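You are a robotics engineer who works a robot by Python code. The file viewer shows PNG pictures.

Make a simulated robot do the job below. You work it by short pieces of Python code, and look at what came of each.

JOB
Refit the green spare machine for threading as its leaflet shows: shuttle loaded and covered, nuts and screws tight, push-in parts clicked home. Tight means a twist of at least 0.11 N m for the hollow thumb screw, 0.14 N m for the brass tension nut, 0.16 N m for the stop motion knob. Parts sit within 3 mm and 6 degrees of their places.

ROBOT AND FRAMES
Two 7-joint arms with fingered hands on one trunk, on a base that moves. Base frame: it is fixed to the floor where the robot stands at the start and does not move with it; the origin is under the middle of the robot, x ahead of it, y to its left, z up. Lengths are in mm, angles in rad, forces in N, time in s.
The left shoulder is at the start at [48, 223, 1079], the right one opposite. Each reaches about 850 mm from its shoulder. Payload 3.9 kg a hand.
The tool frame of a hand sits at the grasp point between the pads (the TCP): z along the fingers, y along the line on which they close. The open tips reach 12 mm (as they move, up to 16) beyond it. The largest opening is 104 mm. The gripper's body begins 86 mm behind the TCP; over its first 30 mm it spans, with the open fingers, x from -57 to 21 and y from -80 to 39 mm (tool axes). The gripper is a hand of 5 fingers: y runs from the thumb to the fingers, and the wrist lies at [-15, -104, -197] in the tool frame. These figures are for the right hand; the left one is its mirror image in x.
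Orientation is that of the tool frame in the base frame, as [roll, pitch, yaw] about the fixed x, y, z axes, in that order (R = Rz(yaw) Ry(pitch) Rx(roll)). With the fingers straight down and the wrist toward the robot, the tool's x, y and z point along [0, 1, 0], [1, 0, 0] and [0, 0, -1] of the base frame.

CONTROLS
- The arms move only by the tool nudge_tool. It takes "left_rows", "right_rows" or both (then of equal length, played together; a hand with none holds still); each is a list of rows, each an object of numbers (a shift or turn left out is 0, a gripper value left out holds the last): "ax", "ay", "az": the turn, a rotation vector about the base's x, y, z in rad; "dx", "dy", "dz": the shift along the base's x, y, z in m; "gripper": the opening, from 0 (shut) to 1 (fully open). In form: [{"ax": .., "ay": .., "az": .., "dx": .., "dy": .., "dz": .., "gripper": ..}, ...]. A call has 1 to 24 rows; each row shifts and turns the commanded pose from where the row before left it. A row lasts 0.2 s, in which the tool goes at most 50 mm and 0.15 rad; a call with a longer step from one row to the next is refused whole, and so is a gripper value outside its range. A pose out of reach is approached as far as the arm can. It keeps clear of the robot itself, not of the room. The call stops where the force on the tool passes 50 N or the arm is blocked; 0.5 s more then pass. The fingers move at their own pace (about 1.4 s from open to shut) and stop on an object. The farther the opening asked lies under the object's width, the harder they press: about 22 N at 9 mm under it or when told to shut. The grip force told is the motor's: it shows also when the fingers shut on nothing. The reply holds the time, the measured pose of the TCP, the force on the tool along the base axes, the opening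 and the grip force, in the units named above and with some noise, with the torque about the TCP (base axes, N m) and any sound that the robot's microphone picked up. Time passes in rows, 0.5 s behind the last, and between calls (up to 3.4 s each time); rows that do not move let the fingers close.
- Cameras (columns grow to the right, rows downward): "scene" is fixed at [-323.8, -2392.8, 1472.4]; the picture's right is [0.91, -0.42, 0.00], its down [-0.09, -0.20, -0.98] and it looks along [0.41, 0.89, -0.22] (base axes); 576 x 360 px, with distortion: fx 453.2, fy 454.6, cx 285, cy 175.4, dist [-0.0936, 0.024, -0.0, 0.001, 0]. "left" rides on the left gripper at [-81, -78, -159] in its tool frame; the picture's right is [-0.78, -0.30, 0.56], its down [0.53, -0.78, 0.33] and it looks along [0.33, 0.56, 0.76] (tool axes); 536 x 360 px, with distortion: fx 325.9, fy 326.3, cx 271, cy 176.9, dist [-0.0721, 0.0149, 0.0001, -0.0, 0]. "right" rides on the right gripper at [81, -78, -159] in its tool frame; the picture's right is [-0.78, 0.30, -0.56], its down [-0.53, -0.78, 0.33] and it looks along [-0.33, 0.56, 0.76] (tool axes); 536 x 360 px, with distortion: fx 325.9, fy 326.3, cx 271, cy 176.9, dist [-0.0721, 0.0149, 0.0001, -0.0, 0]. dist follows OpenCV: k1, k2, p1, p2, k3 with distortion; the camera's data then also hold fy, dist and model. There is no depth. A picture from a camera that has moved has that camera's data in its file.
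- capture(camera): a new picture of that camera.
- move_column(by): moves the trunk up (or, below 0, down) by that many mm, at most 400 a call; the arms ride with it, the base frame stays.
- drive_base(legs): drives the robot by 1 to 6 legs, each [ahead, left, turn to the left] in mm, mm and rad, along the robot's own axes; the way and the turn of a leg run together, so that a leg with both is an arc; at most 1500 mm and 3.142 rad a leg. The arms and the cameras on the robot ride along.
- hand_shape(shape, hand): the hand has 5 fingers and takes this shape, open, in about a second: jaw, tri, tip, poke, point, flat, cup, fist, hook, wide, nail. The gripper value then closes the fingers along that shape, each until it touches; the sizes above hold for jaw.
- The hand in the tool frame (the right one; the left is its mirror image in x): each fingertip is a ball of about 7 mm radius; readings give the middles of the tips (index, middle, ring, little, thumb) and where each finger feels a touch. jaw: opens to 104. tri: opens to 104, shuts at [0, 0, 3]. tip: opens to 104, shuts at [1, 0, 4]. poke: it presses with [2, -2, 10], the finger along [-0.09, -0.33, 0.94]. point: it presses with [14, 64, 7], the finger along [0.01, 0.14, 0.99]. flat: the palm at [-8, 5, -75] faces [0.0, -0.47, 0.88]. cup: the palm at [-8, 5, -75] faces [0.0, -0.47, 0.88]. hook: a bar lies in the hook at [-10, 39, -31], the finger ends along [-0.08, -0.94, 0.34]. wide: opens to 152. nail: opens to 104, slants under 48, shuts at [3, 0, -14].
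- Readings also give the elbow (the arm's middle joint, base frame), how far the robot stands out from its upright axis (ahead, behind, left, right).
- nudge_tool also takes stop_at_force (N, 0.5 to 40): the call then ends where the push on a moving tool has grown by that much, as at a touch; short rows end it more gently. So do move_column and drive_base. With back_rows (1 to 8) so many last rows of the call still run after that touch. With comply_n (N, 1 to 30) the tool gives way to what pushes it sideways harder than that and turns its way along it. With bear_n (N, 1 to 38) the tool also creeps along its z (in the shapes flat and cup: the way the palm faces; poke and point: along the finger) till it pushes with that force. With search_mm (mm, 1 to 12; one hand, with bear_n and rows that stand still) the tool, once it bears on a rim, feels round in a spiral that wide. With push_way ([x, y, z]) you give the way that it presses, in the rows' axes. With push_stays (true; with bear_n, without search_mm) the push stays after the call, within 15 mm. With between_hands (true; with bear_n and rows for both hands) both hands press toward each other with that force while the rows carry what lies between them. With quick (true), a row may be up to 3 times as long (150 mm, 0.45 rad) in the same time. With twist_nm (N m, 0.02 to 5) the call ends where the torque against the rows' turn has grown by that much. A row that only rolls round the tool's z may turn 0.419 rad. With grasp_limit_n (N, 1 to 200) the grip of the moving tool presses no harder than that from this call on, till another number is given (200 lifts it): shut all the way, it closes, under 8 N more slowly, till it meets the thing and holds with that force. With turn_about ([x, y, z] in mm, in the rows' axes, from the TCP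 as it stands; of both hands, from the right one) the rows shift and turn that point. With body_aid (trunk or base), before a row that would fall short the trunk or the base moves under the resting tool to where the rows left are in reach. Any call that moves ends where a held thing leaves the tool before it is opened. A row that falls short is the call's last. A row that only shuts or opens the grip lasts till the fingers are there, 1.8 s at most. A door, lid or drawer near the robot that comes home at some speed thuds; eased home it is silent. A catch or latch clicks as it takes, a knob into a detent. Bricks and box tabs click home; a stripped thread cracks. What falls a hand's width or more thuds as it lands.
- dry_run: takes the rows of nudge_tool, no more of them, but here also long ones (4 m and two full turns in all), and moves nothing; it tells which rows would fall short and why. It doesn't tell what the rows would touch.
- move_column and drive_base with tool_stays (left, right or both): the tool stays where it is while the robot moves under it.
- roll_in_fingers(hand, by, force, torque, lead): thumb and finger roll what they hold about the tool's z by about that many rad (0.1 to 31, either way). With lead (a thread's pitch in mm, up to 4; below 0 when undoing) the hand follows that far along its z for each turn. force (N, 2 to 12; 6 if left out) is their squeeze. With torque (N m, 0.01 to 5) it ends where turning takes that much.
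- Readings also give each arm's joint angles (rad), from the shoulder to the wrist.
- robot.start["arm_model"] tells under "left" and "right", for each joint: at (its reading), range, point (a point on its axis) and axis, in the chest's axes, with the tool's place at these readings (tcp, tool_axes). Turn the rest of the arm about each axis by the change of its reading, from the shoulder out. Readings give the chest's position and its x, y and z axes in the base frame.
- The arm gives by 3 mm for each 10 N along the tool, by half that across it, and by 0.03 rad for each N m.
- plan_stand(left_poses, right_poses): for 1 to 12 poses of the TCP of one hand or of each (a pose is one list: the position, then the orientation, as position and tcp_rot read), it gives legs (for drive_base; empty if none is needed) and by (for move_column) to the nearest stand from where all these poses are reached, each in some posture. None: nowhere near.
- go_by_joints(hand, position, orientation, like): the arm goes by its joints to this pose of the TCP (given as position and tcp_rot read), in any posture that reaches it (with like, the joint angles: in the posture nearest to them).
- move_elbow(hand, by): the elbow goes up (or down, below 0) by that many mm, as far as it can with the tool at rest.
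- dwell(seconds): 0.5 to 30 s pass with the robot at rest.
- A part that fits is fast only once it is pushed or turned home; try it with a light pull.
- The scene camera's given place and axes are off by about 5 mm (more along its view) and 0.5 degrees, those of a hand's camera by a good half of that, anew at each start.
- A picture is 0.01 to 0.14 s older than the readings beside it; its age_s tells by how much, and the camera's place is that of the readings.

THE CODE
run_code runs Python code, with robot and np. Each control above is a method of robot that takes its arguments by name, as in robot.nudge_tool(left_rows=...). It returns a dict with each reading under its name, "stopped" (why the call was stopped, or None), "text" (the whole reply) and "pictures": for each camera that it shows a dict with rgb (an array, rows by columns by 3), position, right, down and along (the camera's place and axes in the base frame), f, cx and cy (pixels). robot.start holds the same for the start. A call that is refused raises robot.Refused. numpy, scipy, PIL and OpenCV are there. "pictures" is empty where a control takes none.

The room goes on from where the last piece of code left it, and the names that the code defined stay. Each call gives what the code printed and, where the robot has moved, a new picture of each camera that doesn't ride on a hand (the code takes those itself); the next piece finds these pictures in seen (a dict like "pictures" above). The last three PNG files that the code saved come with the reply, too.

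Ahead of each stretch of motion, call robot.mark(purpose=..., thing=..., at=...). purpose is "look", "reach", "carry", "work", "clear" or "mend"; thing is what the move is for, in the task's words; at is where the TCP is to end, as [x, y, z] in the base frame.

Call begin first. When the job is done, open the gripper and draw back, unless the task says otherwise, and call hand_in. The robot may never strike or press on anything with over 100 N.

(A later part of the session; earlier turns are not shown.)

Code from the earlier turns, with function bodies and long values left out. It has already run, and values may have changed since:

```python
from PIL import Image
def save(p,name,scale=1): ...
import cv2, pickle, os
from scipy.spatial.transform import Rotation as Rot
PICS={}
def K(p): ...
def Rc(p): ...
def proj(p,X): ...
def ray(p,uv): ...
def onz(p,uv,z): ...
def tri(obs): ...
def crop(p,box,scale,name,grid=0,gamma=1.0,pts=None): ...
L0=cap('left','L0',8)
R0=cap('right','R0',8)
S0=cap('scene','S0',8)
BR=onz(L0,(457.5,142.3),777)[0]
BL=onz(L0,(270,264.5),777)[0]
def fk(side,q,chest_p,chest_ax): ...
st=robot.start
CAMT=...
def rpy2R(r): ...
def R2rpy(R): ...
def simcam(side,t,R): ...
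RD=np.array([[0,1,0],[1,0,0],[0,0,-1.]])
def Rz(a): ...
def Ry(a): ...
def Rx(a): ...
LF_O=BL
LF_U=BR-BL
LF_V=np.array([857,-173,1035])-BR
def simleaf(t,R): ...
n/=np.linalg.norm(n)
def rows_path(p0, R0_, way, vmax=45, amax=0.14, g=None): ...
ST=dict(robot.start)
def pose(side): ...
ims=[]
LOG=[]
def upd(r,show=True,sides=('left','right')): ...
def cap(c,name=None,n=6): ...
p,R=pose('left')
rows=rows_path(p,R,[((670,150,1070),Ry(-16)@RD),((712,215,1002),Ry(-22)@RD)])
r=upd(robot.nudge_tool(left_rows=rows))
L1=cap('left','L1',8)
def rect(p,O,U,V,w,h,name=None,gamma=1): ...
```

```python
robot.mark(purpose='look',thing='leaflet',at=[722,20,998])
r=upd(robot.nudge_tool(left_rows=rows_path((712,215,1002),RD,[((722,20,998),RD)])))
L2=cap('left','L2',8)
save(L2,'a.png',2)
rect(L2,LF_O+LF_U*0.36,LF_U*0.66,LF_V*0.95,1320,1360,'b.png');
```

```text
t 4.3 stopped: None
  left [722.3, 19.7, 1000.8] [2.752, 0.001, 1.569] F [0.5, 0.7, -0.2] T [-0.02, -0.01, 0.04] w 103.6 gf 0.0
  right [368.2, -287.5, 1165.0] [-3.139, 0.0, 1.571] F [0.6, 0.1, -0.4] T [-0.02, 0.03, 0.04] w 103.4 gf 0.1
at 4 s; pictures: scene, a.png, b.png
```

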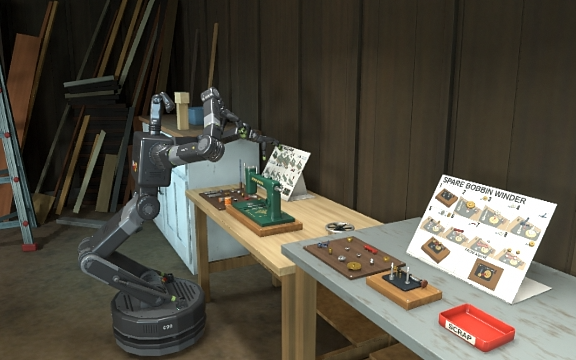

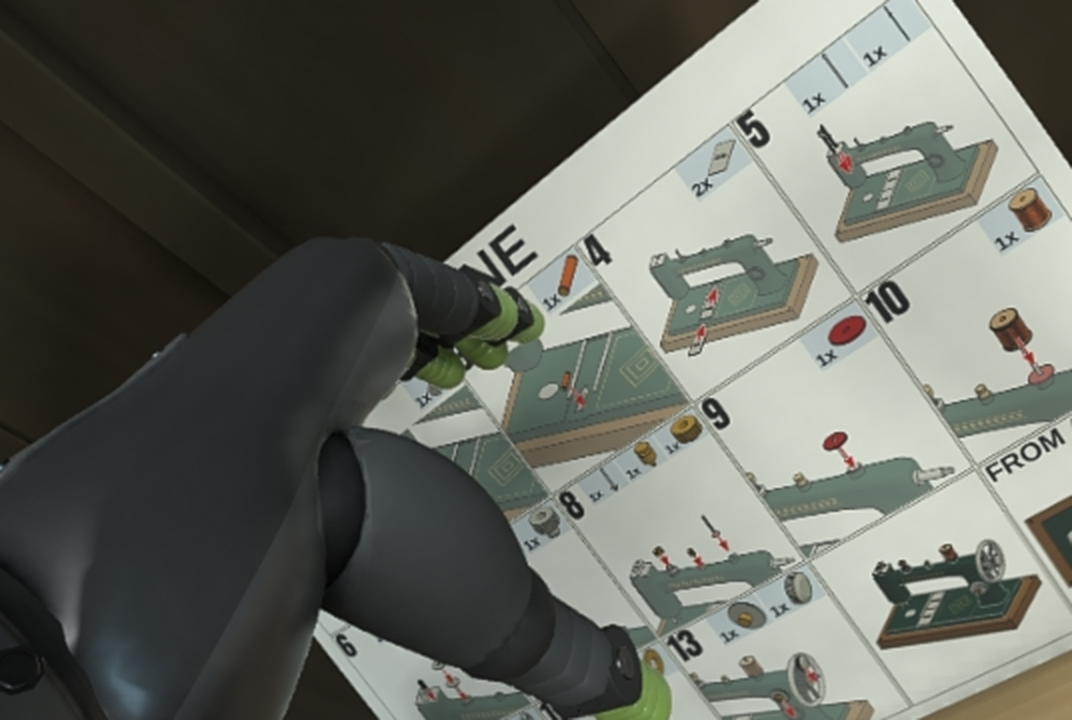

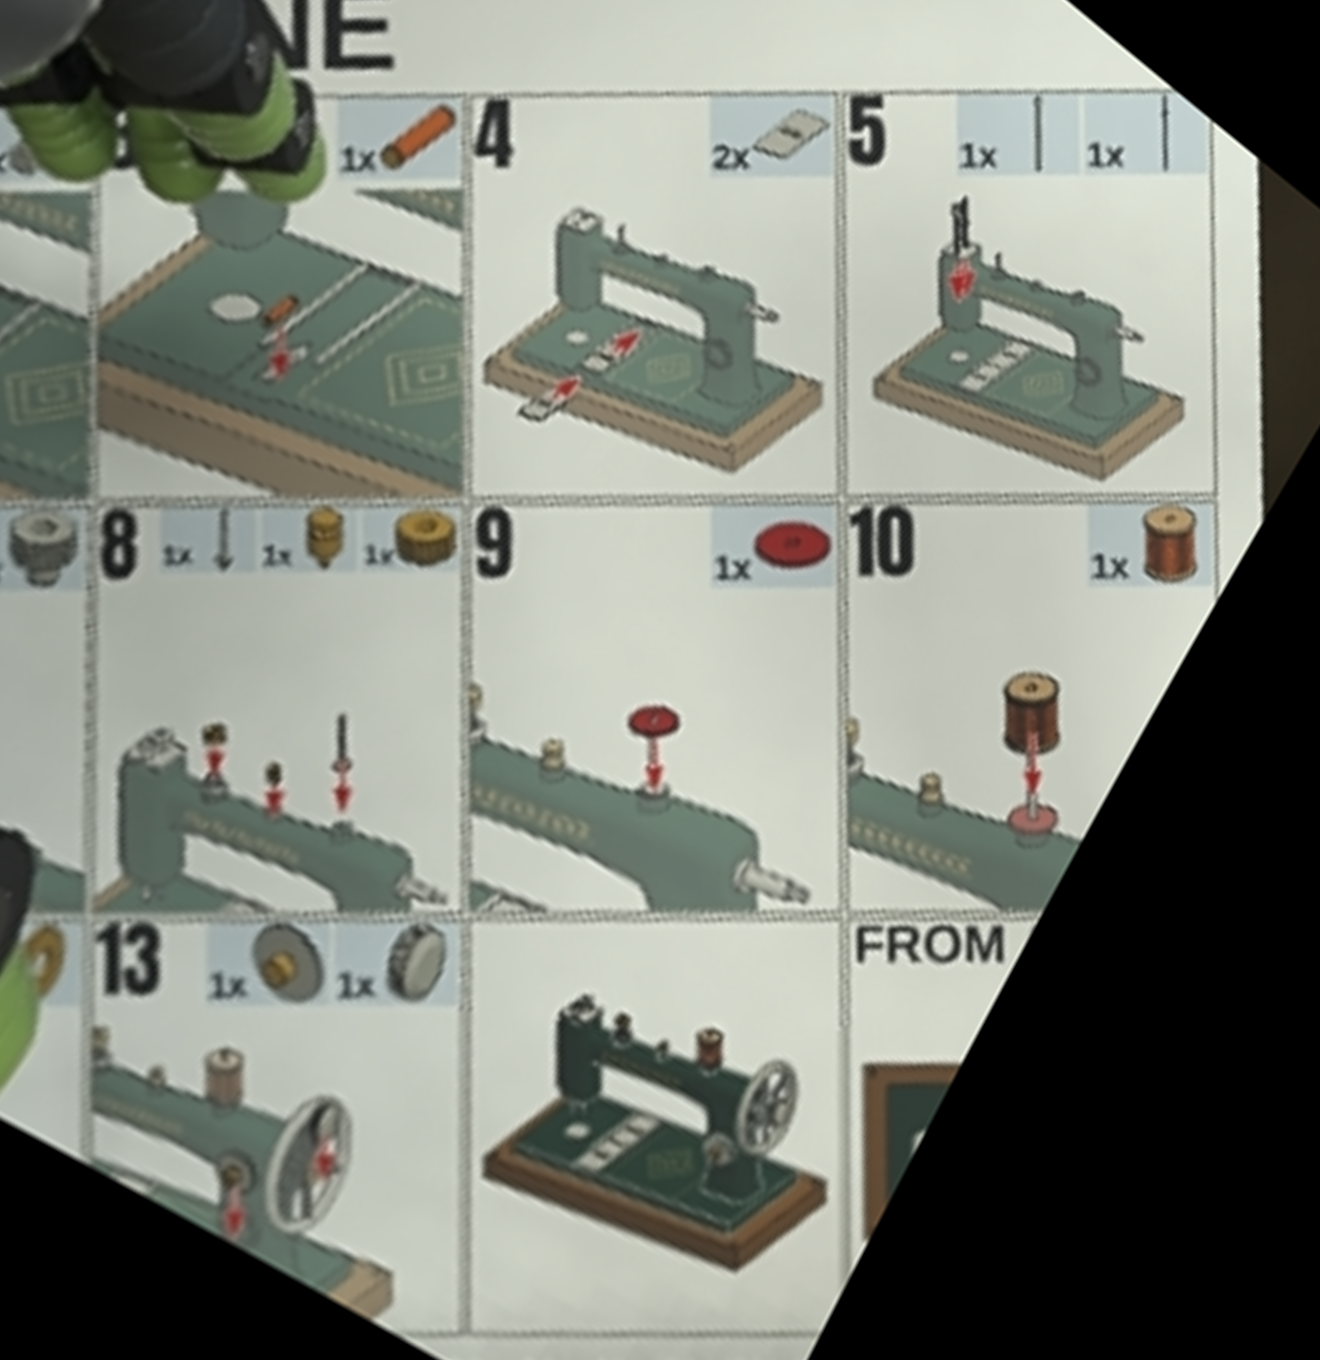

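```python
rect(L2,LF_O+LF_U*0.38,LF_U*0.42,LF_V*0.32,1500,820,'b.png');
MAT=np.array([[613,-162,780],[320,-174,780],[305,180,780],[600,190,780]])
def simview(side,t,R,polys):
    p=simcam(side,t,R); im=np.clip((L0 if side=='left' else R0)['rgb'],0,255).astype(np.uint8).copy()
    for P in polys:
        P=np.array(P,float); pts=np.vstack([np.linspace(P[i],P[(i+1)%len(P)],12) for i in range(len(P))])
        ok=((pts-p['position'])@p['along'])>50
        q=proj(p,pts[ok]); cv2.polylines(im,[q.astype(np.int32)],False,(255,0,0),1)
    return im
BED=np.array([[557,-200,806],[346,-209,806],[365,-628,806],[578,-620,806]])
ims=[]
for t,R in [((380,80,1080),RD),((350,120,1080),Rz(-20)@RD),((400,100,1060),Ry(12)@RD),((330,150,1050),Rz(-40)@RD)]:
    ims.append(simview('left',t,R,[MAT,BED]))
Image.fromarray(np.vstack([np.hstack(ims[:2]),np.hstack(ims[2:])])).save('a.png')
```

```text
at 4 s; pictures: b.png, a.png
```

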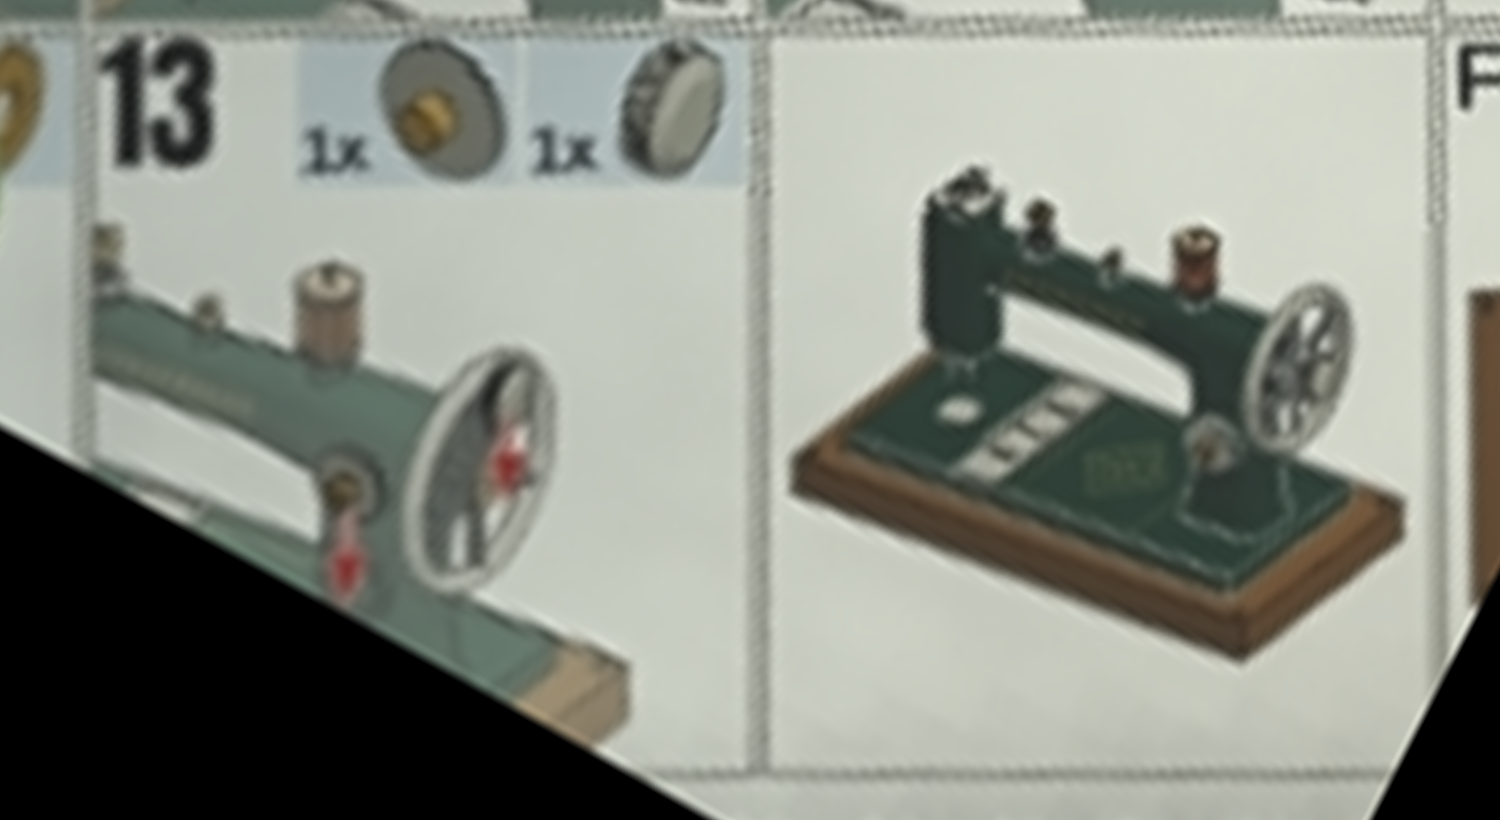

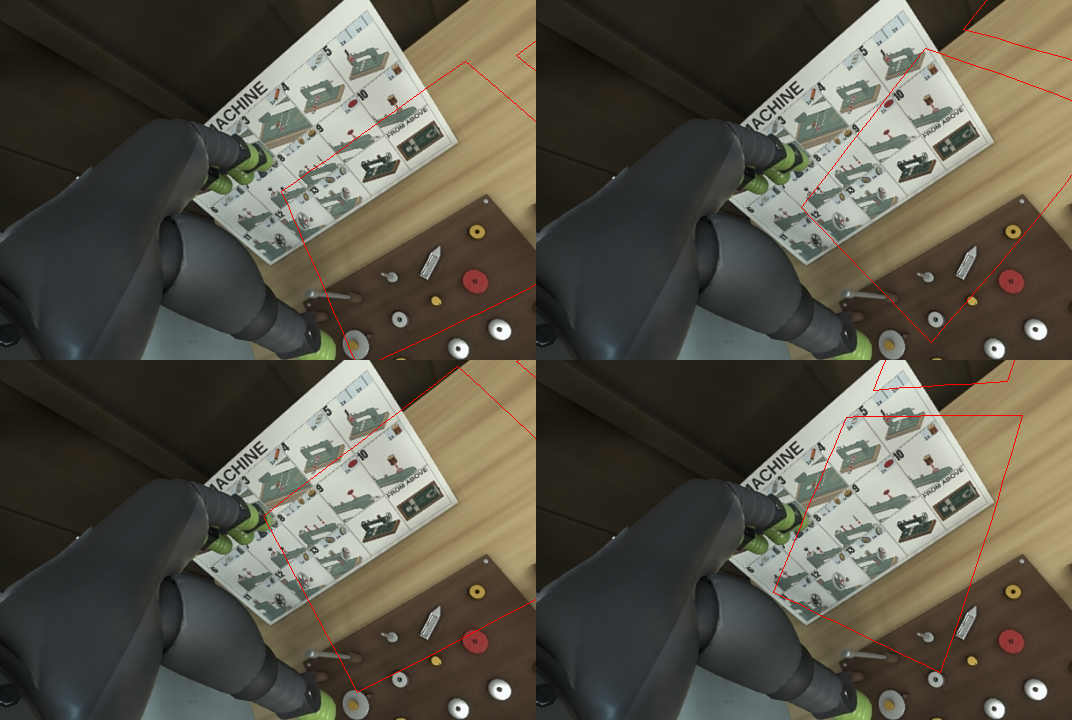

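```python
robot.mark(purpose='look',thing='parts on the mat',at=[385,120,1035])
p,R=pose('left')
rows=rows_path(p,R,[((640,30,1060),Ry(-14)@RD),((500,80,1065),Rz(-14)@Ry(-5)@RD),((385,120,1035),Rz(-25)@RD)])
r=robot.dry_run(left_rows=rows); print(r['text'])
if 'every row' in r['text']:
    r=upd(robot.nudge_tool(left_rows=rows))
    L3=cap('left','L3',8)
    crop(L3,(250,20,536,360),4,'a.png',grid=20)
```

```text
every row is in reach
left fingertips at the last pose, as now bent (base frame): [[435.0, 92.0, 1030.0], [443.0, 107.0, 1029.0], [451.0, 122.0, 1033.0], [454.0, 136.0, 1052.0], [331.0, 146.0, 1031.0]]
t 6.9 stopped: None
  left [383.9, 120.3, 1033.7] [-3.14, -0.003, 1.138] F [0.3, -1.0, 0.6] T [-0.02, 0.01, -0.01] w 103.6 gf 0.1
  right [368.5, -287.3, 1164.7] [-3.139, -0.002, 1.571] F [-0.3, 0.2, -0.4] T [-0.01, -0.02, 0.01] w 103.6 gf 0.1
at 7 s; pictures: scene, a.png
```

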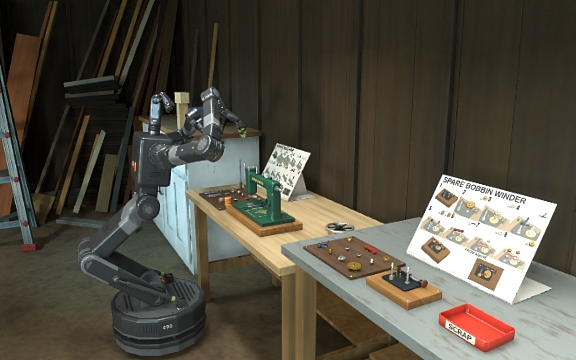

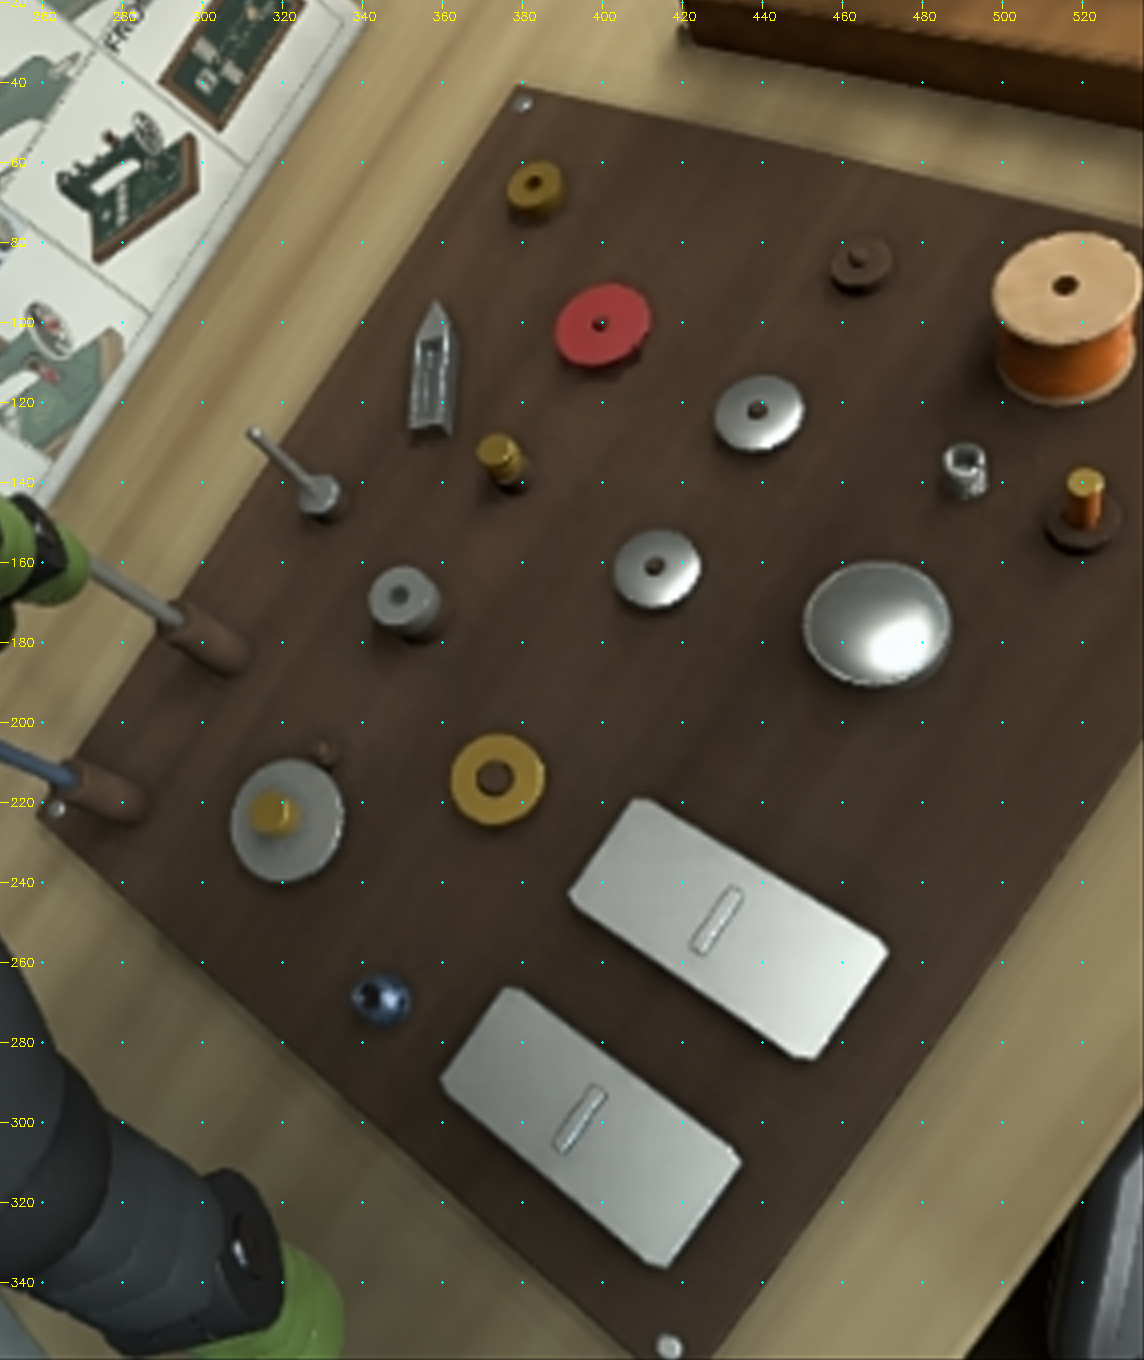

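```python
for p in [L0,L1,L2,L3]:
    print(p['R'].T@(p['position']-p['tcp']), Rot.from_matrix((Rc(p)@p['R'])@CAMT['left']['R'].T).as_rotvec()*1000)
for i in range(3):
    r=robot.capture(camera='left'); q=r['pictures']['left']; print(q['position'],np.round(q['along'],4).tolist(),q['age_s'])
R1=cap('right','R1',8)
print(R1['position'],R0['position'],R1['along'].tolist(),R0['along'].tolist())
crop(L3,(440,60,536,200),9,'a.png',grid=10)
crop(L3,(300,50,430,190),9,'b.png',grid=10)
crop(L3,(290,190,480,345),7,'c.png',grid=10)
```

```text
[ -81.22  -77.35 -159.73] [ 0. -0.  0.]
[ -82.39  -78.4  -158.36] [ 3.51  0.07 -3.17]
[ -82.36  -77.42 -159.37] [ 3.69 -0.04 -2.82]
[ -80.86  -78.56 -159.32] [ 1.16 -0.72 -2.43]
[ 278.7   79.3 1192.9] [0.6448, 0.0711, -0.7611] 0.124
[ 278.7   79.3 1192.9] [0.6448, 0.0711, -0.7611] 0.124
[ 278.7   79.3 1192.9] [0.6448, 0.0711, -0.7611] 0.124
[ 290.8 -208.1 1326.3] [ 290.6 -208.3 1325.8] [0.5542, -0.3334, -0.7627] [0.5552, -0.334, -0.7617]
at 7 s; pictures: a.png, b.png, c.png
```

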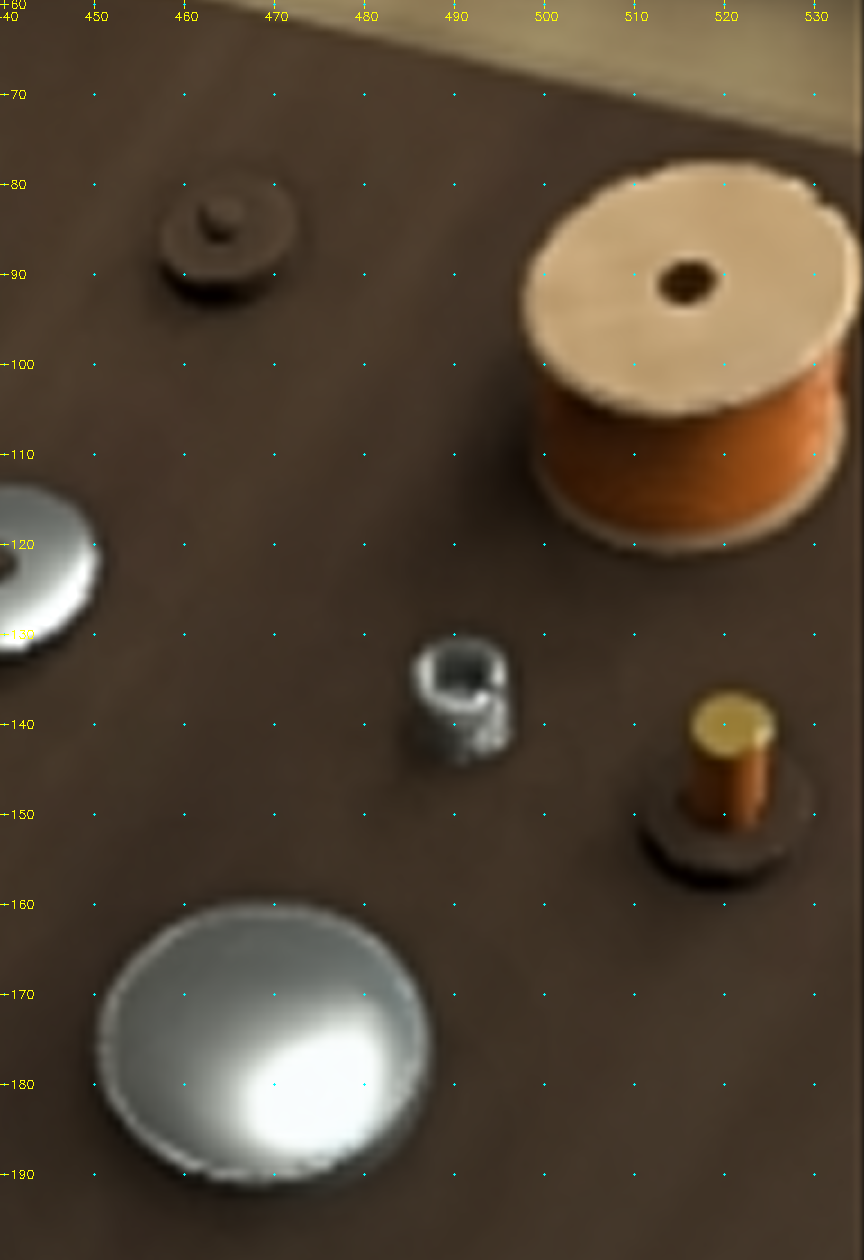

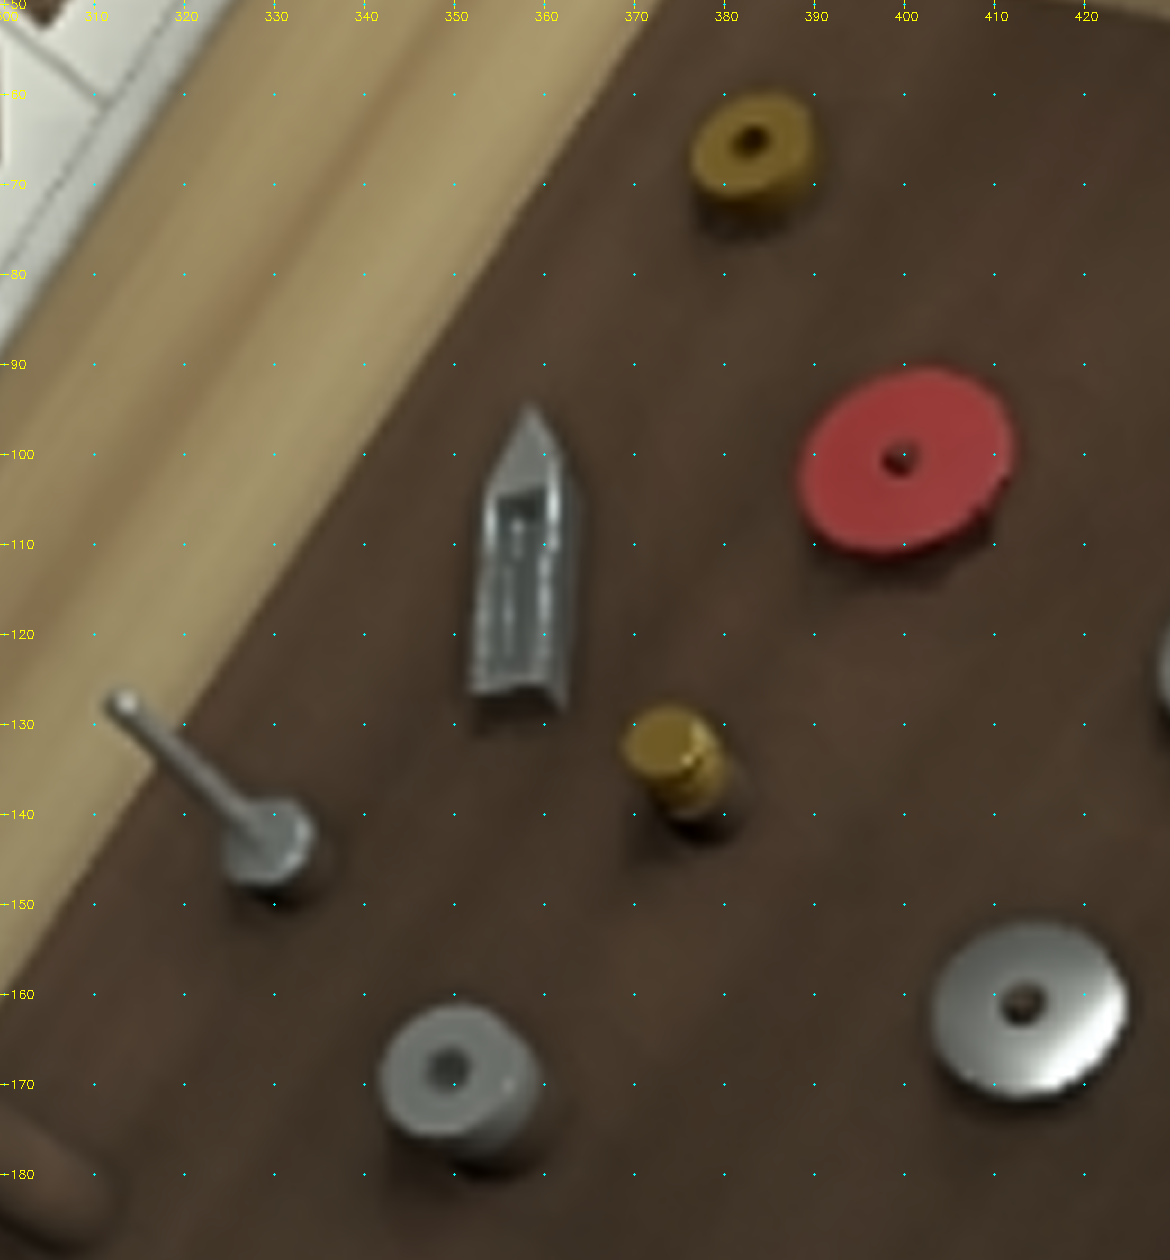

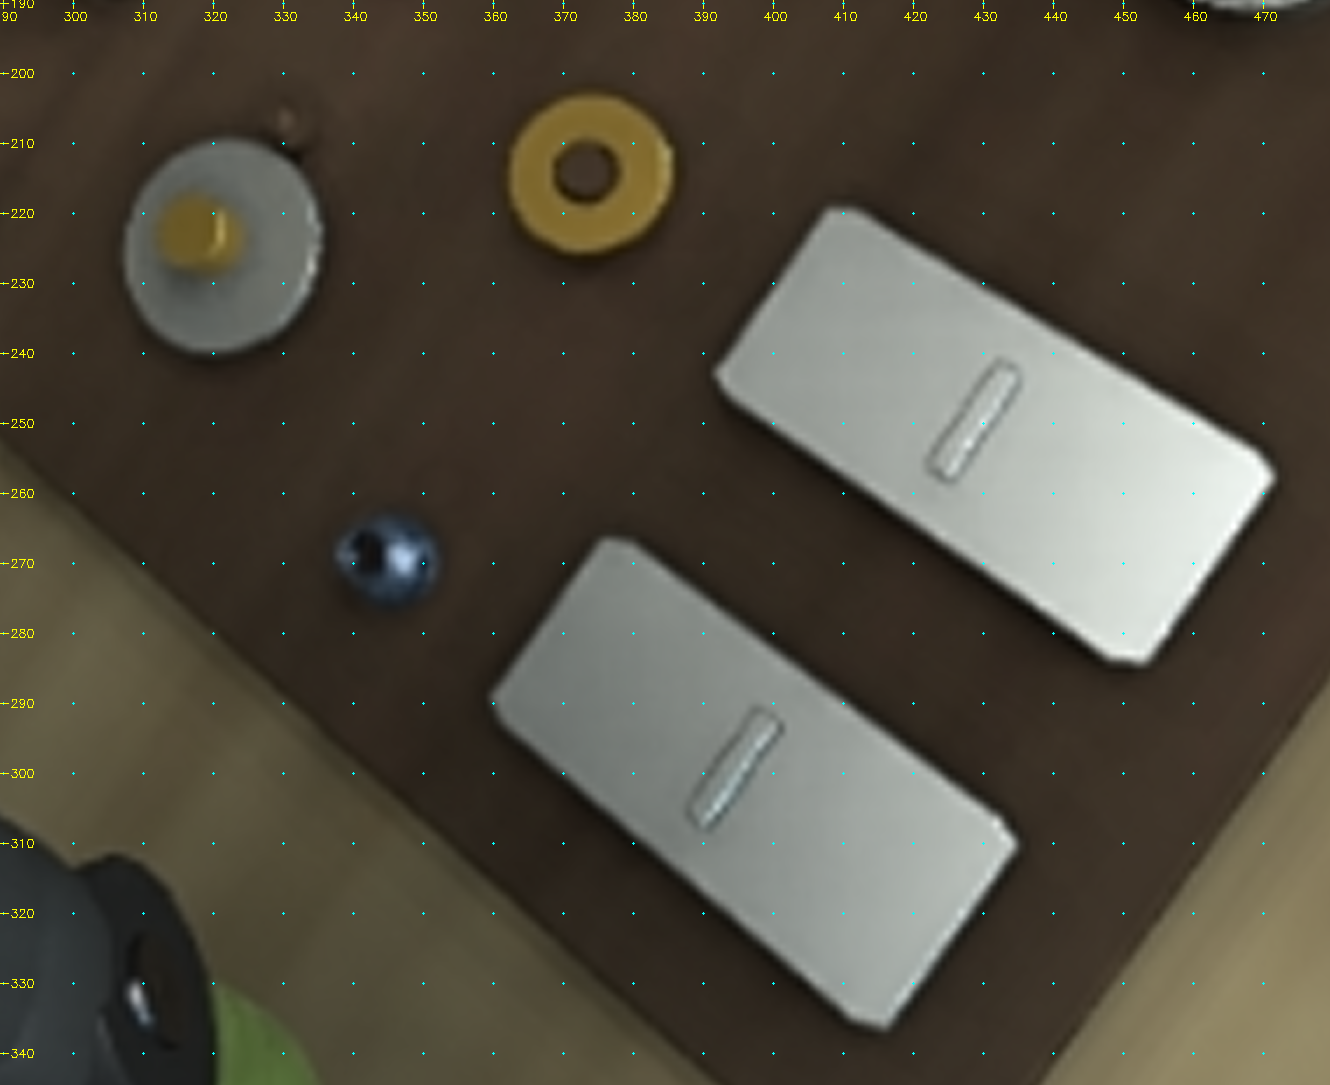

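```python
from scipy.optimize import least_squares
from scipy.ndimage import map_coordinates
def gray(p): return p['rgb']@np.array([.3,.59,.11])
def blob(p,uv,r,dark=True,it=4):
    g=gray(p); u,v=uv
    for _ in range(it):
        xs,ys=np.meshgrid(np.arange(-r,r+.01,.25),np.arange(-r,r+.01,.25)); m=xs**2+ys**2<=r*r
        val=map_coordinates(g,[v+ys[m],u+xs[m]],order=1)
        if dark: val=-val
        lo=np.percentile(val,25); hi=val.max(); w=np.clip((val-lo)/(hi-lo)-0.35,0,0.4)
        u+=(w*xs[m]).sum()/w.sum(); v+=(w*ys[m]).sum()/w.sum()
    return (round(float(u),2),round(float(v),2))
OBS={}
def ob(name,pic,uv,r=0,dark=True):
    if r: uv=blob(PICS[pic],uv,r,dark)
    OBS.setdefault(name,{})[pic]=tuple(uv); return uv
for n,l in {'rivFR':[('L0',(485.3,200.7),3.5,False),('R0',(129,125),3.5,False),('L3',(380,45.3),3.5,False)],
 'rivFL':[('L0',(308,304.2),3,False),('L3',(264,221.5),3,False)],
 'nut':[('L0',(476.8,231.2),4,True),('R0',(100,123.7),3.5,True),('L3',(383,65.2),3.5,True)],
 'felt':[('L0',(474.7,280.8),4,True),('R0',(54.8,134.4),4,True),('L3',(399.5,100.5),4,True)],
 'disc1':[('L0',(499,329),4,True),('R0',(21.7,163.8),4,True),('L3',(439,122),4,True)],
 'disc2':[('L0',(457.8,348.2),4,True),('L3',(413.2,161.2),4,True)],
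 'tscrew':[('L0',(399.3,319),4,True),('L3',(349.5,168.3),4,True)],
 'spool':[('R0',(28.2,214.4),4.5,True),('L3',(516,91),5,True)],
 'pintop':[('L0',(382,273.7),2.5,False),('R0',(15.7,52),2.5,False),('L3',(313.3,127.6),2.5,False)],
 }.items():
    for pic,uv,r,d in l: print(n,pic,uv,ob(n,pic,uv,r,d))
ob('shtip','L0',(439.7,245));ob('shtip','L3',(358.5,94))
ob('matFR','L0',(486.4,193.2));ob('matFR','R0',(134.7,124.3));ob('matFR','L3',(378.6,40.5))
# leaflet matches between left pictures by patch alignment in the leaflet plane
def leafmatch(a,b,tag):
    W,H=820,590
    A=rect(PICS[a],LF_O,LF_U,LF_V,W,H); B=rect(PICS[b],LF_O,LF_U,LF_V,W,H)
    return A,B
A0=rect(L0,LF_O,LF_U,LF_V,820,590);A1=rect(L1,LF_O,LF_U,LF_V,820,590);A2=rect(L2,LF_O,LF_U,LF_V,820,590);A3=rect(L3,LF_O,LF_U,LF_V,820,590)
Image.fromarray(np.vstack([np.hstack([A0,A1]),np.hstack([A2,A3])])).save('a.png')
```

```text
rivFR L0 (485.3, 200.7) (485.54, 200.9)
rivFR R0 (129, 125) (128.8, 124.97)
rivFR L3 (380, 45.3) (381.03, 45.82)
rivFL L0 (308, 304.2) (308.64, 304.49)
rivFL L3 (264, 221.5) (264.68, 221.83)
nut L0 (476.8, 231.2) (476.73, 231.26)
nut R0 (100, 123.7) (100.12, 123.72)
nut L3 (383, 65.2) (383.05, 65.23)
felt L0 (474.7, 280.8) (474.17, 280.87)
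felt R0 (54.8, 134.4) (54.75, 134.33)
felt L3 (399.5, 100.5) (399.25, 101.06)
disc1 L0 (499, 329) (498.9, 328.91)
disc1 R0 (21.7, 163.8) (21.63, 163.5)
disc1 L3 (439, 122) (438.68, 122.34)
disc2 L0 (457.8, 348.2) (457.54, 348.25)
disc2 L3 (413.2, 161.2) (413.24, 161.33)
tscrew L0 (399.3, 319) (399.29, 319.12)
tscrew L3 (349.5, 168.3) (349.39, 168.34)
spool R0 (28.2, 214.4) (28.03, 214.43)
spool L3 (516, 91) (515.87, 90.93)
pintop L0 (382, 273.7) (382.59, 273.9)
pintop R0 (15.7, 52) (15.7, 52.18)
pintop L3 (313.3, 127.6) (313.79, 127.3)
at 7 s; pictures: a.png
```

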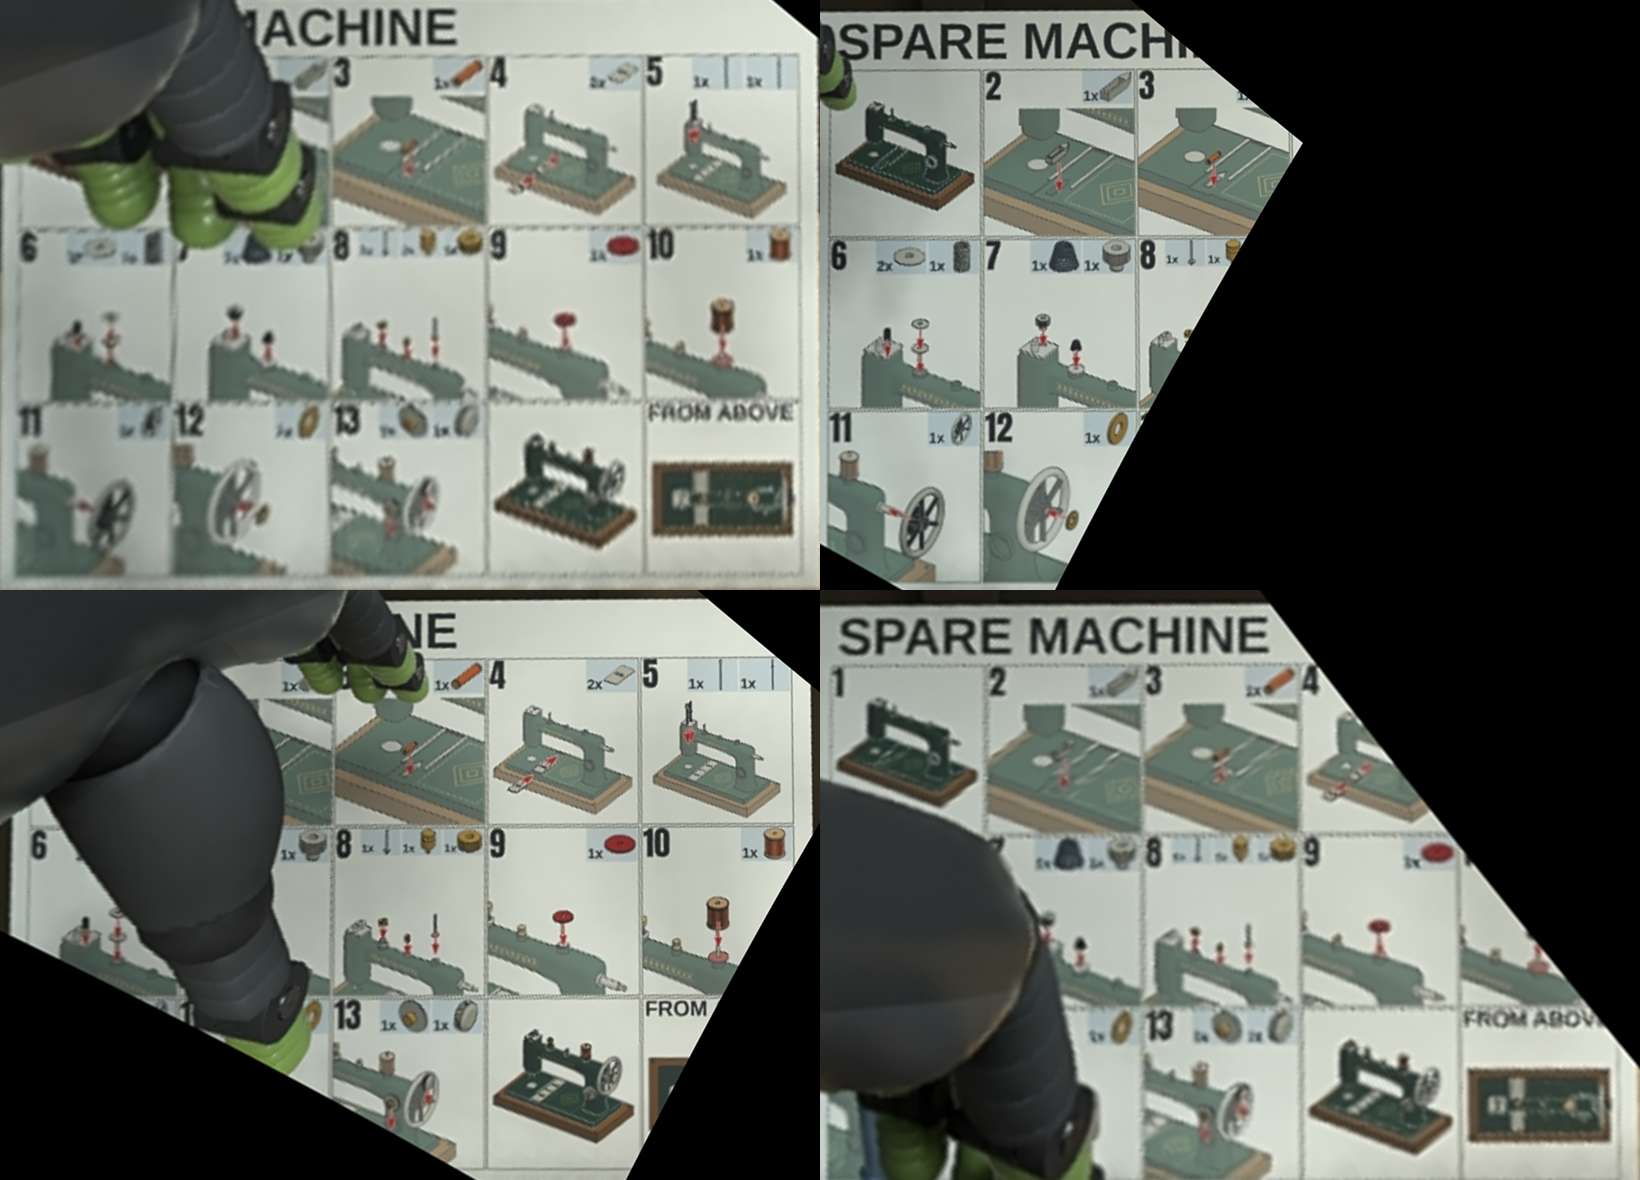

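```python
HM={}
def handmask(side):
    m=np.zeros((360,536),np.uint8)
    P=np.array([(0,235),(0,360),(345,360),(342,325),(318,305),(272,280),(235,228),(205,205),(240,198),(278,178),(278,150),(255,135),(205,115),(160,113),(75,165)])
    if side=='right': P=np.c_[540-P[:,0],P[:,1]]
    cv2.fillPoly(m,[P.astype(np.int32)],1); return cv2.dilate(m,np.ones((9,9)))
def planeview(p,O,U,V,w,h):
    uu,vv=np.meshgrid(np.linspace(0,1,w),np.linspace(1,0,h))
    X=O+uu.reshape(-1,1)*U+vv.reshape(-1,1)*V
    q=proj(p,X).astype(np.float32).reshape(h,w,2)
    g=cv2.remap(gray(p).astype(np.float32),q[...,0],q[...,1],cv2.INTER_CUBIC)
    m=cv2.remap((1-handmask(p['cam'])).astype(np.float32),q[...,0],q[...,1],cv2.INTER_LINEAR)>0.99
    return g,m,q
def ncc(A,B,x,y,h,s):
    T=A[y-h:y+h+1,x-h:x+h+1]; S=B[max(0,y-h-s):y+h+s+1,max(0,x-h-s):x+h+s+1]
    c=cv2.matchTemplate(S,T,cv2.TM_CCOEFF_NORMED); _,mx,_,(i,j)=cv2.minMaxLoc(c)
    if i in(0,c.shape[1]-1) or j in(0,c.shape[0]-1): return None
    di=(c[j,i-1]-c[j,i+1])/(2*(c[j,i-1]-2*c[j,i]+c[j,i+1])); dj=(c[j-1,i]-c[j+1,i])/(2*(c[j-1,i]-2*c[j,i]+c[j+1,i]))
    return max(0,x-h-s)+i+di+h,max(0,y-h-s)+j+dj+h,mx
PV={n:planeview(PICS[n],LF_O,LF_U,LF_V,820,590) for n in ['L0','L1','L2','L3','R0']}
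for n in PV: PV[n]=(cv2.GaussianBlur(PV[n][0],(0,0),{'L1':2.2,'L2':2.2}.get(n,1.0)),)+PV[n][1:]
def samp(q,x,y): return tuple(float(map_coordinates(q[...,k],[[y],[x]],order=1)[0]) for k in (0,1))
cnt={}
ref=np.where(PV['L0'][1],PV['L0'][0],0).astype(np.float32)
C=cv2.goodFeaturesToTrack(PV['L0'][0],90,0.03,38,mask=cv2.erode(PV['L0'][1].astype(np.uint8),np.ones((41,41))),blockSize=15).reshape(-1,2).astype(int)
for k,(x,y) in enumerate(C):
    if not(25<x<795 and 25<y<565): continue
    o={'L0':samp(PV['L0'][2],x,y)}
    for n in ['L1','L2','L3','R0']:
        m=ncc(PV['L0'][0],PV[n][0],x,y,18,20)
        if m and m[2]>0.9:
            xi,yi=int(m[0]),int(m[1])
            if PV[n][1][max(0,yi-19):yi+20,max(0,xi-19):xi+20].all(): o[n]=samp(PV[n][2],m[0],m[1]); cnt[n]=cnt.get(n,0)+1
    if len(o)>1: OBS['lf%d'%k]=o
print(cnt)
CAL={'left':np.zeros(6),'right':np.zeros(6),'scene':np.zeros(6)}
PERR={}
def cal(p,c=None,e=None):
    c=CAL[p['cam']] if c is None else c
    if e is None: e=PERR.get(p.get('name'),np.zeros(6))
    c=c+e
    q=dict(p); A=Rc(p); q['position']=p['position']+A.T@c[:3]
    B=Rot.from_rotvec(c[3:]/1000).as_matrix().T@A; q['right'],q['down'],q['along']=B
    return q
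for n in PICS: PICS[n]['name']=n
def P(n): return cal(PICS[n])
PRI={}
PTS={}
def BA(sp=0.15,sa=0.3,verbose=True):
    names=[n for n in OBS if len(OBS[n])>=2]; pics=sorted({k for n in names for k in OBS[n]})
    X0=np.array([tri([(P(k),uv) for k,uv in OBS[n].items()])[0] for n in names])
    idx={k:[(i,OBS[n][k]) for i,n in enumerate(names) if k in OBS[n]] for k in pics}
    I={k:np.array([a for a,b in idx[k]]) for k in pics}; UV={k:np.array([b for a,b in idx[k]]) for k in pics}
    cams=['left','right','scene']
    def f(x):
        c=x[:18].reshape(3,6); e=x[18:18+6*len(pics)].reshape(-1,6); X=x[18+6*len(pics):].reshape(-1,3); res=[]
        for j,k in enumerate(pics):
            p=PICS[k]; q=cal(p,c[cams.index(p['cam'])],e[j]); res.append(((proj(q,X[I[k]])-UV[k])/0.3).ravel())
        res.append((c/np.array([[2.5]*3+[4.5]*3]*2+[[5,5,10,9,9,9]])).ravel()); res.append((e/np.array([sp]*3+[sa]*3)).ravel())
        for n,(v,s) in PRI.items():
            if n in names: res.append((X[names.index(n)]-v)/s)
        return np.concatenate(res)
    x0=np.r_[np.concatenate([CAL[c] for c in cams]),np.zeros(6*len(pics)),X0.ravel()]
    s=least_squares(f,x0,loss='soft_l1',f_scale=2)
    x=s.x
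    for i,c in enumerate(cams): CAL[c]=x[6*i:6*i+6].copy()
    for j,k in enumerate(pics): PERR[k]=x[18+6*j:24+6*j].copy()
    X=x[18+6*len(pics):].reshape(-1,3)
    for n,v in zip(names,X): PTS[n]=v
    if verbose:
        cov=np.linalg.inv(s.jac.T@s.jac); sd=np.sqrt(np.diag(cov))
        for i,c in enumerate(cams): print(c,CAL[c],'sd',sd[6*i:6*i+6])
        for k in pics:
            r=proj(P(k),X[I[k]])-UV[k]; print(k,len(r),'rms %.2f'%np.sqrt((r**2).mean()),PERR[k])
        for n in names:
            if not n.startswith(('lf','_')): print(n,PTS[n],{k:np.round(proj(P(k),PTS[n])[0]-uv,1).tolist() for k,uv in OBS[n].items()})
BA()
```

```text
{'L2': 49, 'L3': 48, 'R0': 25, 'L1': 18}
left [ 1.14  4.88  6.07  0.42 -3.12 -3.27] sd [1.19 1.18 1.02 1.01 1.26 1.37]
right [ 0.57  1.44  2.71  1.82  2.99 -7.41] sd [1.8  1.89 1.24 2.46 2.57 1.89]
scene [-0.  0.  0. -0.  0.  0.] sd [ 5.  5. 10.  9.  9.  9.]
L0 91 rms 0.32 [ 0.24  0.08  0.1  -0.05  0.74  0.31]
L1 18 rms 0.04 [-0.08  0.03  0.1  -0.05 -0.14  0.  ]
L2 49 rms 0.63 [ 0.01 -0.09 -0.08  0.11  0.01  0.09]
L3 59 rms 0.62 [-0.13 -0.01 -0.1  -0.01 -0.43 -0.48]
R0 32 rms 0.21 [ 0.    0.    0.01  0.01  0.01 -0.03]
rivFR [ 613.53 -155.56  762.71] {'L0': [0.1, 0.1], 'R0': [0.0, 0.3], 'L3': [-0.4, -0.0]}
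rivFL [595.92 187.5  761.69] {'L0': [-0.2, -0.0], 'L3': [0.2, -0.1]}
nut [ 577.52 -118.84  775.74] {'L0': [0.0, -0.0], 'R0': [-0.0, 0.0], 'L3': [-0.0, 0.0]}
felt [519.16 -77.33 773.52] {'L0': [-0.3, -0.0], 'R0': [-0.0, 0.1], 'L3': [0.2, -0.1]}
disc1 [453.13 -70.96 773.54] {'L0': [-0.4, 0.0], 'R0': [0.0, 0.1], 'L3': [0.2, -0.1]}
disc2 [450.08 -10.65 772.78] {'L0': [-0.4, -0.0], 'L3': [0.4, -0.1]}
tscrew [512.66  42.45 786.52] {'L0': [-0.5, -0.0], 'L3': [0.4, -0.1]}
spool [ 389.   -126.85  803.44] {'R0': [0.0, -0.0], 'L3': [0.0, 0.0]}
pintop [572.95  24.81 829.32] {'L0': [-0.2, -0.0], 'R0': [-0.0, 0.0], 'L3': [0.1, -0.1]}
shtip [584.7  -63.34 773.86] {'L0': [-0.1, -0.0], 'L3': [0.1, -0.0]}
matFR [ 622.81 -163.05  763.19] {'L0': [0.0, 0.3], 'R0': [0.5, -0.3], 'L3': [0.1, 0.1]}
at 7 s; pictures: none, as the robot has not moved
```

```python
def prune(th=0.8):
    k=0
    for n in list(OBS):
        if n.startswith(('lf','_')) and n in PTS:
            e=max(np.linalg.norm(proj(P(kk),PTS[n])[0]-uv) for kk,uv in OBS[n].items())
            if e>th: del OBS[n]; k+=1
    print('pruned',k)
prune(); BA()
def tips(side): return np.array(ST[side+'_fingertips'])
def drawtips(n,side,name,box,sc=5,tp=None):
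    outs=[]
    for q in (PICS[n],P(n)):
        X=PICS[n]['tcp']+(tips(side) if tp is None else tp)@PICS[n]['R'].T
        pts=[]
        for x in X:
            d=x-q['position']; d/=np.linalg.norm(d); a=np.cross(d,[0,0,1.]); a/=np.linalg.norm(a); b=np.cross(d,a)
            pts+= [x+7*(np.cos(t)*a+np.sin(t)*b) for t in np.linspace(0,6.28,13)[:-1]]
        outs.append(crop(PICS[n],box,sc,None,pts=proj(q,pts),gamma=0.7))
    Image.fromarray(np.hstack(outs)).save(name)
drawtips('L1','left','a.png',(200,120,345,360),4)
drawtips('R0','right','b.png',(200,120,345,360),4)
```

```text
pruned 1
left [ 1.08  4.34  5.83 -0.14 -3.44 -3.08] sd [1.19 1.19 1.01 1.01 1.29 1.36]
right [ 0.29  1.55  2.53  2.16  3.75 -6.97] sd [1.8  1.9  1.24 2.47 2.59 1.88]
scene [-0.  0.  0.  0. -0. -0.] sd [ 5.  5. 10.  9.  9.  9.]
L0 90 rms 0.10 [ 0.28  0.07  0.09 -0.03  0.8   0.34]
L1 18 rms 0.04 [-0.08  0.03  0.11 -0.04 -0.15  0.  ]
L2 48 rms 0.05 [-0.   -0.08 -0.08  0.08  0.02  0.06]
L3 58 rms 0.12 [-0.13 -0.02 -0.11 -0.   -0.47 -0.47]
R0 31 rms 0.12 [ 0.    0.01  0.01  0.01  0.02 -0.02]
rivFR [ 613.65 -155.61  763.02] {'L0': [0.1, 0.1], 'R0': [0.0, 0.3], 'L3': [-0.3, -0.0]}
rivFL [595.94 187.4  762.26] {'L0': [-0.2, -0.0], 'L3': [0.2, -0.1]}
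nut [ 577.63 -118.89  776.09] {'L0': [0.0, -0.0], 'R0': [-0.0, 0.0], 'L3': [-0.0, 0.0]}
felt [519.27 -77.41 773.92] {'L0': [-0.3, -0.0], 'R0': [-0.0, 0.1], 'L3': [0.2, -0.1]}
disc1 [453.24 -71.04 773.98] {'L0': [-0.4, 0.0], 'R0': [0.0, 0.1], 'L3': [0.3, -0.1]}
disc2 [450.17 -10.74 773.26] {'L0': [-0.4, -0.0], 'L3': [0.4, -0.1]}
tscrew [512.73  42.35 787.01] {'L0': [-0.5, -0.0], 'L3': [0.4, -0.1]}
spool [ 389.11 -126.87  803.95] {'R0': [0.0, -0.0], 'L3': [0.0, 0.0]}
pintop [573.05  24.69 829.7 ] {'L0': [-0.2, -0.0], 'R0': [-0.0, 0.0], 'L3': [0.1, -0.1]}
shtip [584.79 -63.4  774.25] {'L0': [-0.1, -0.0], 'L3': [0.1, -0.0]}
matFR [ 622.94 -163.09  763.49] {'L0': [0.0, 0.3], 'R0': [0.5, -0.3], 'L3': [0.1, 0.1]}
at 7 s; pictures: a.png, b.png
```

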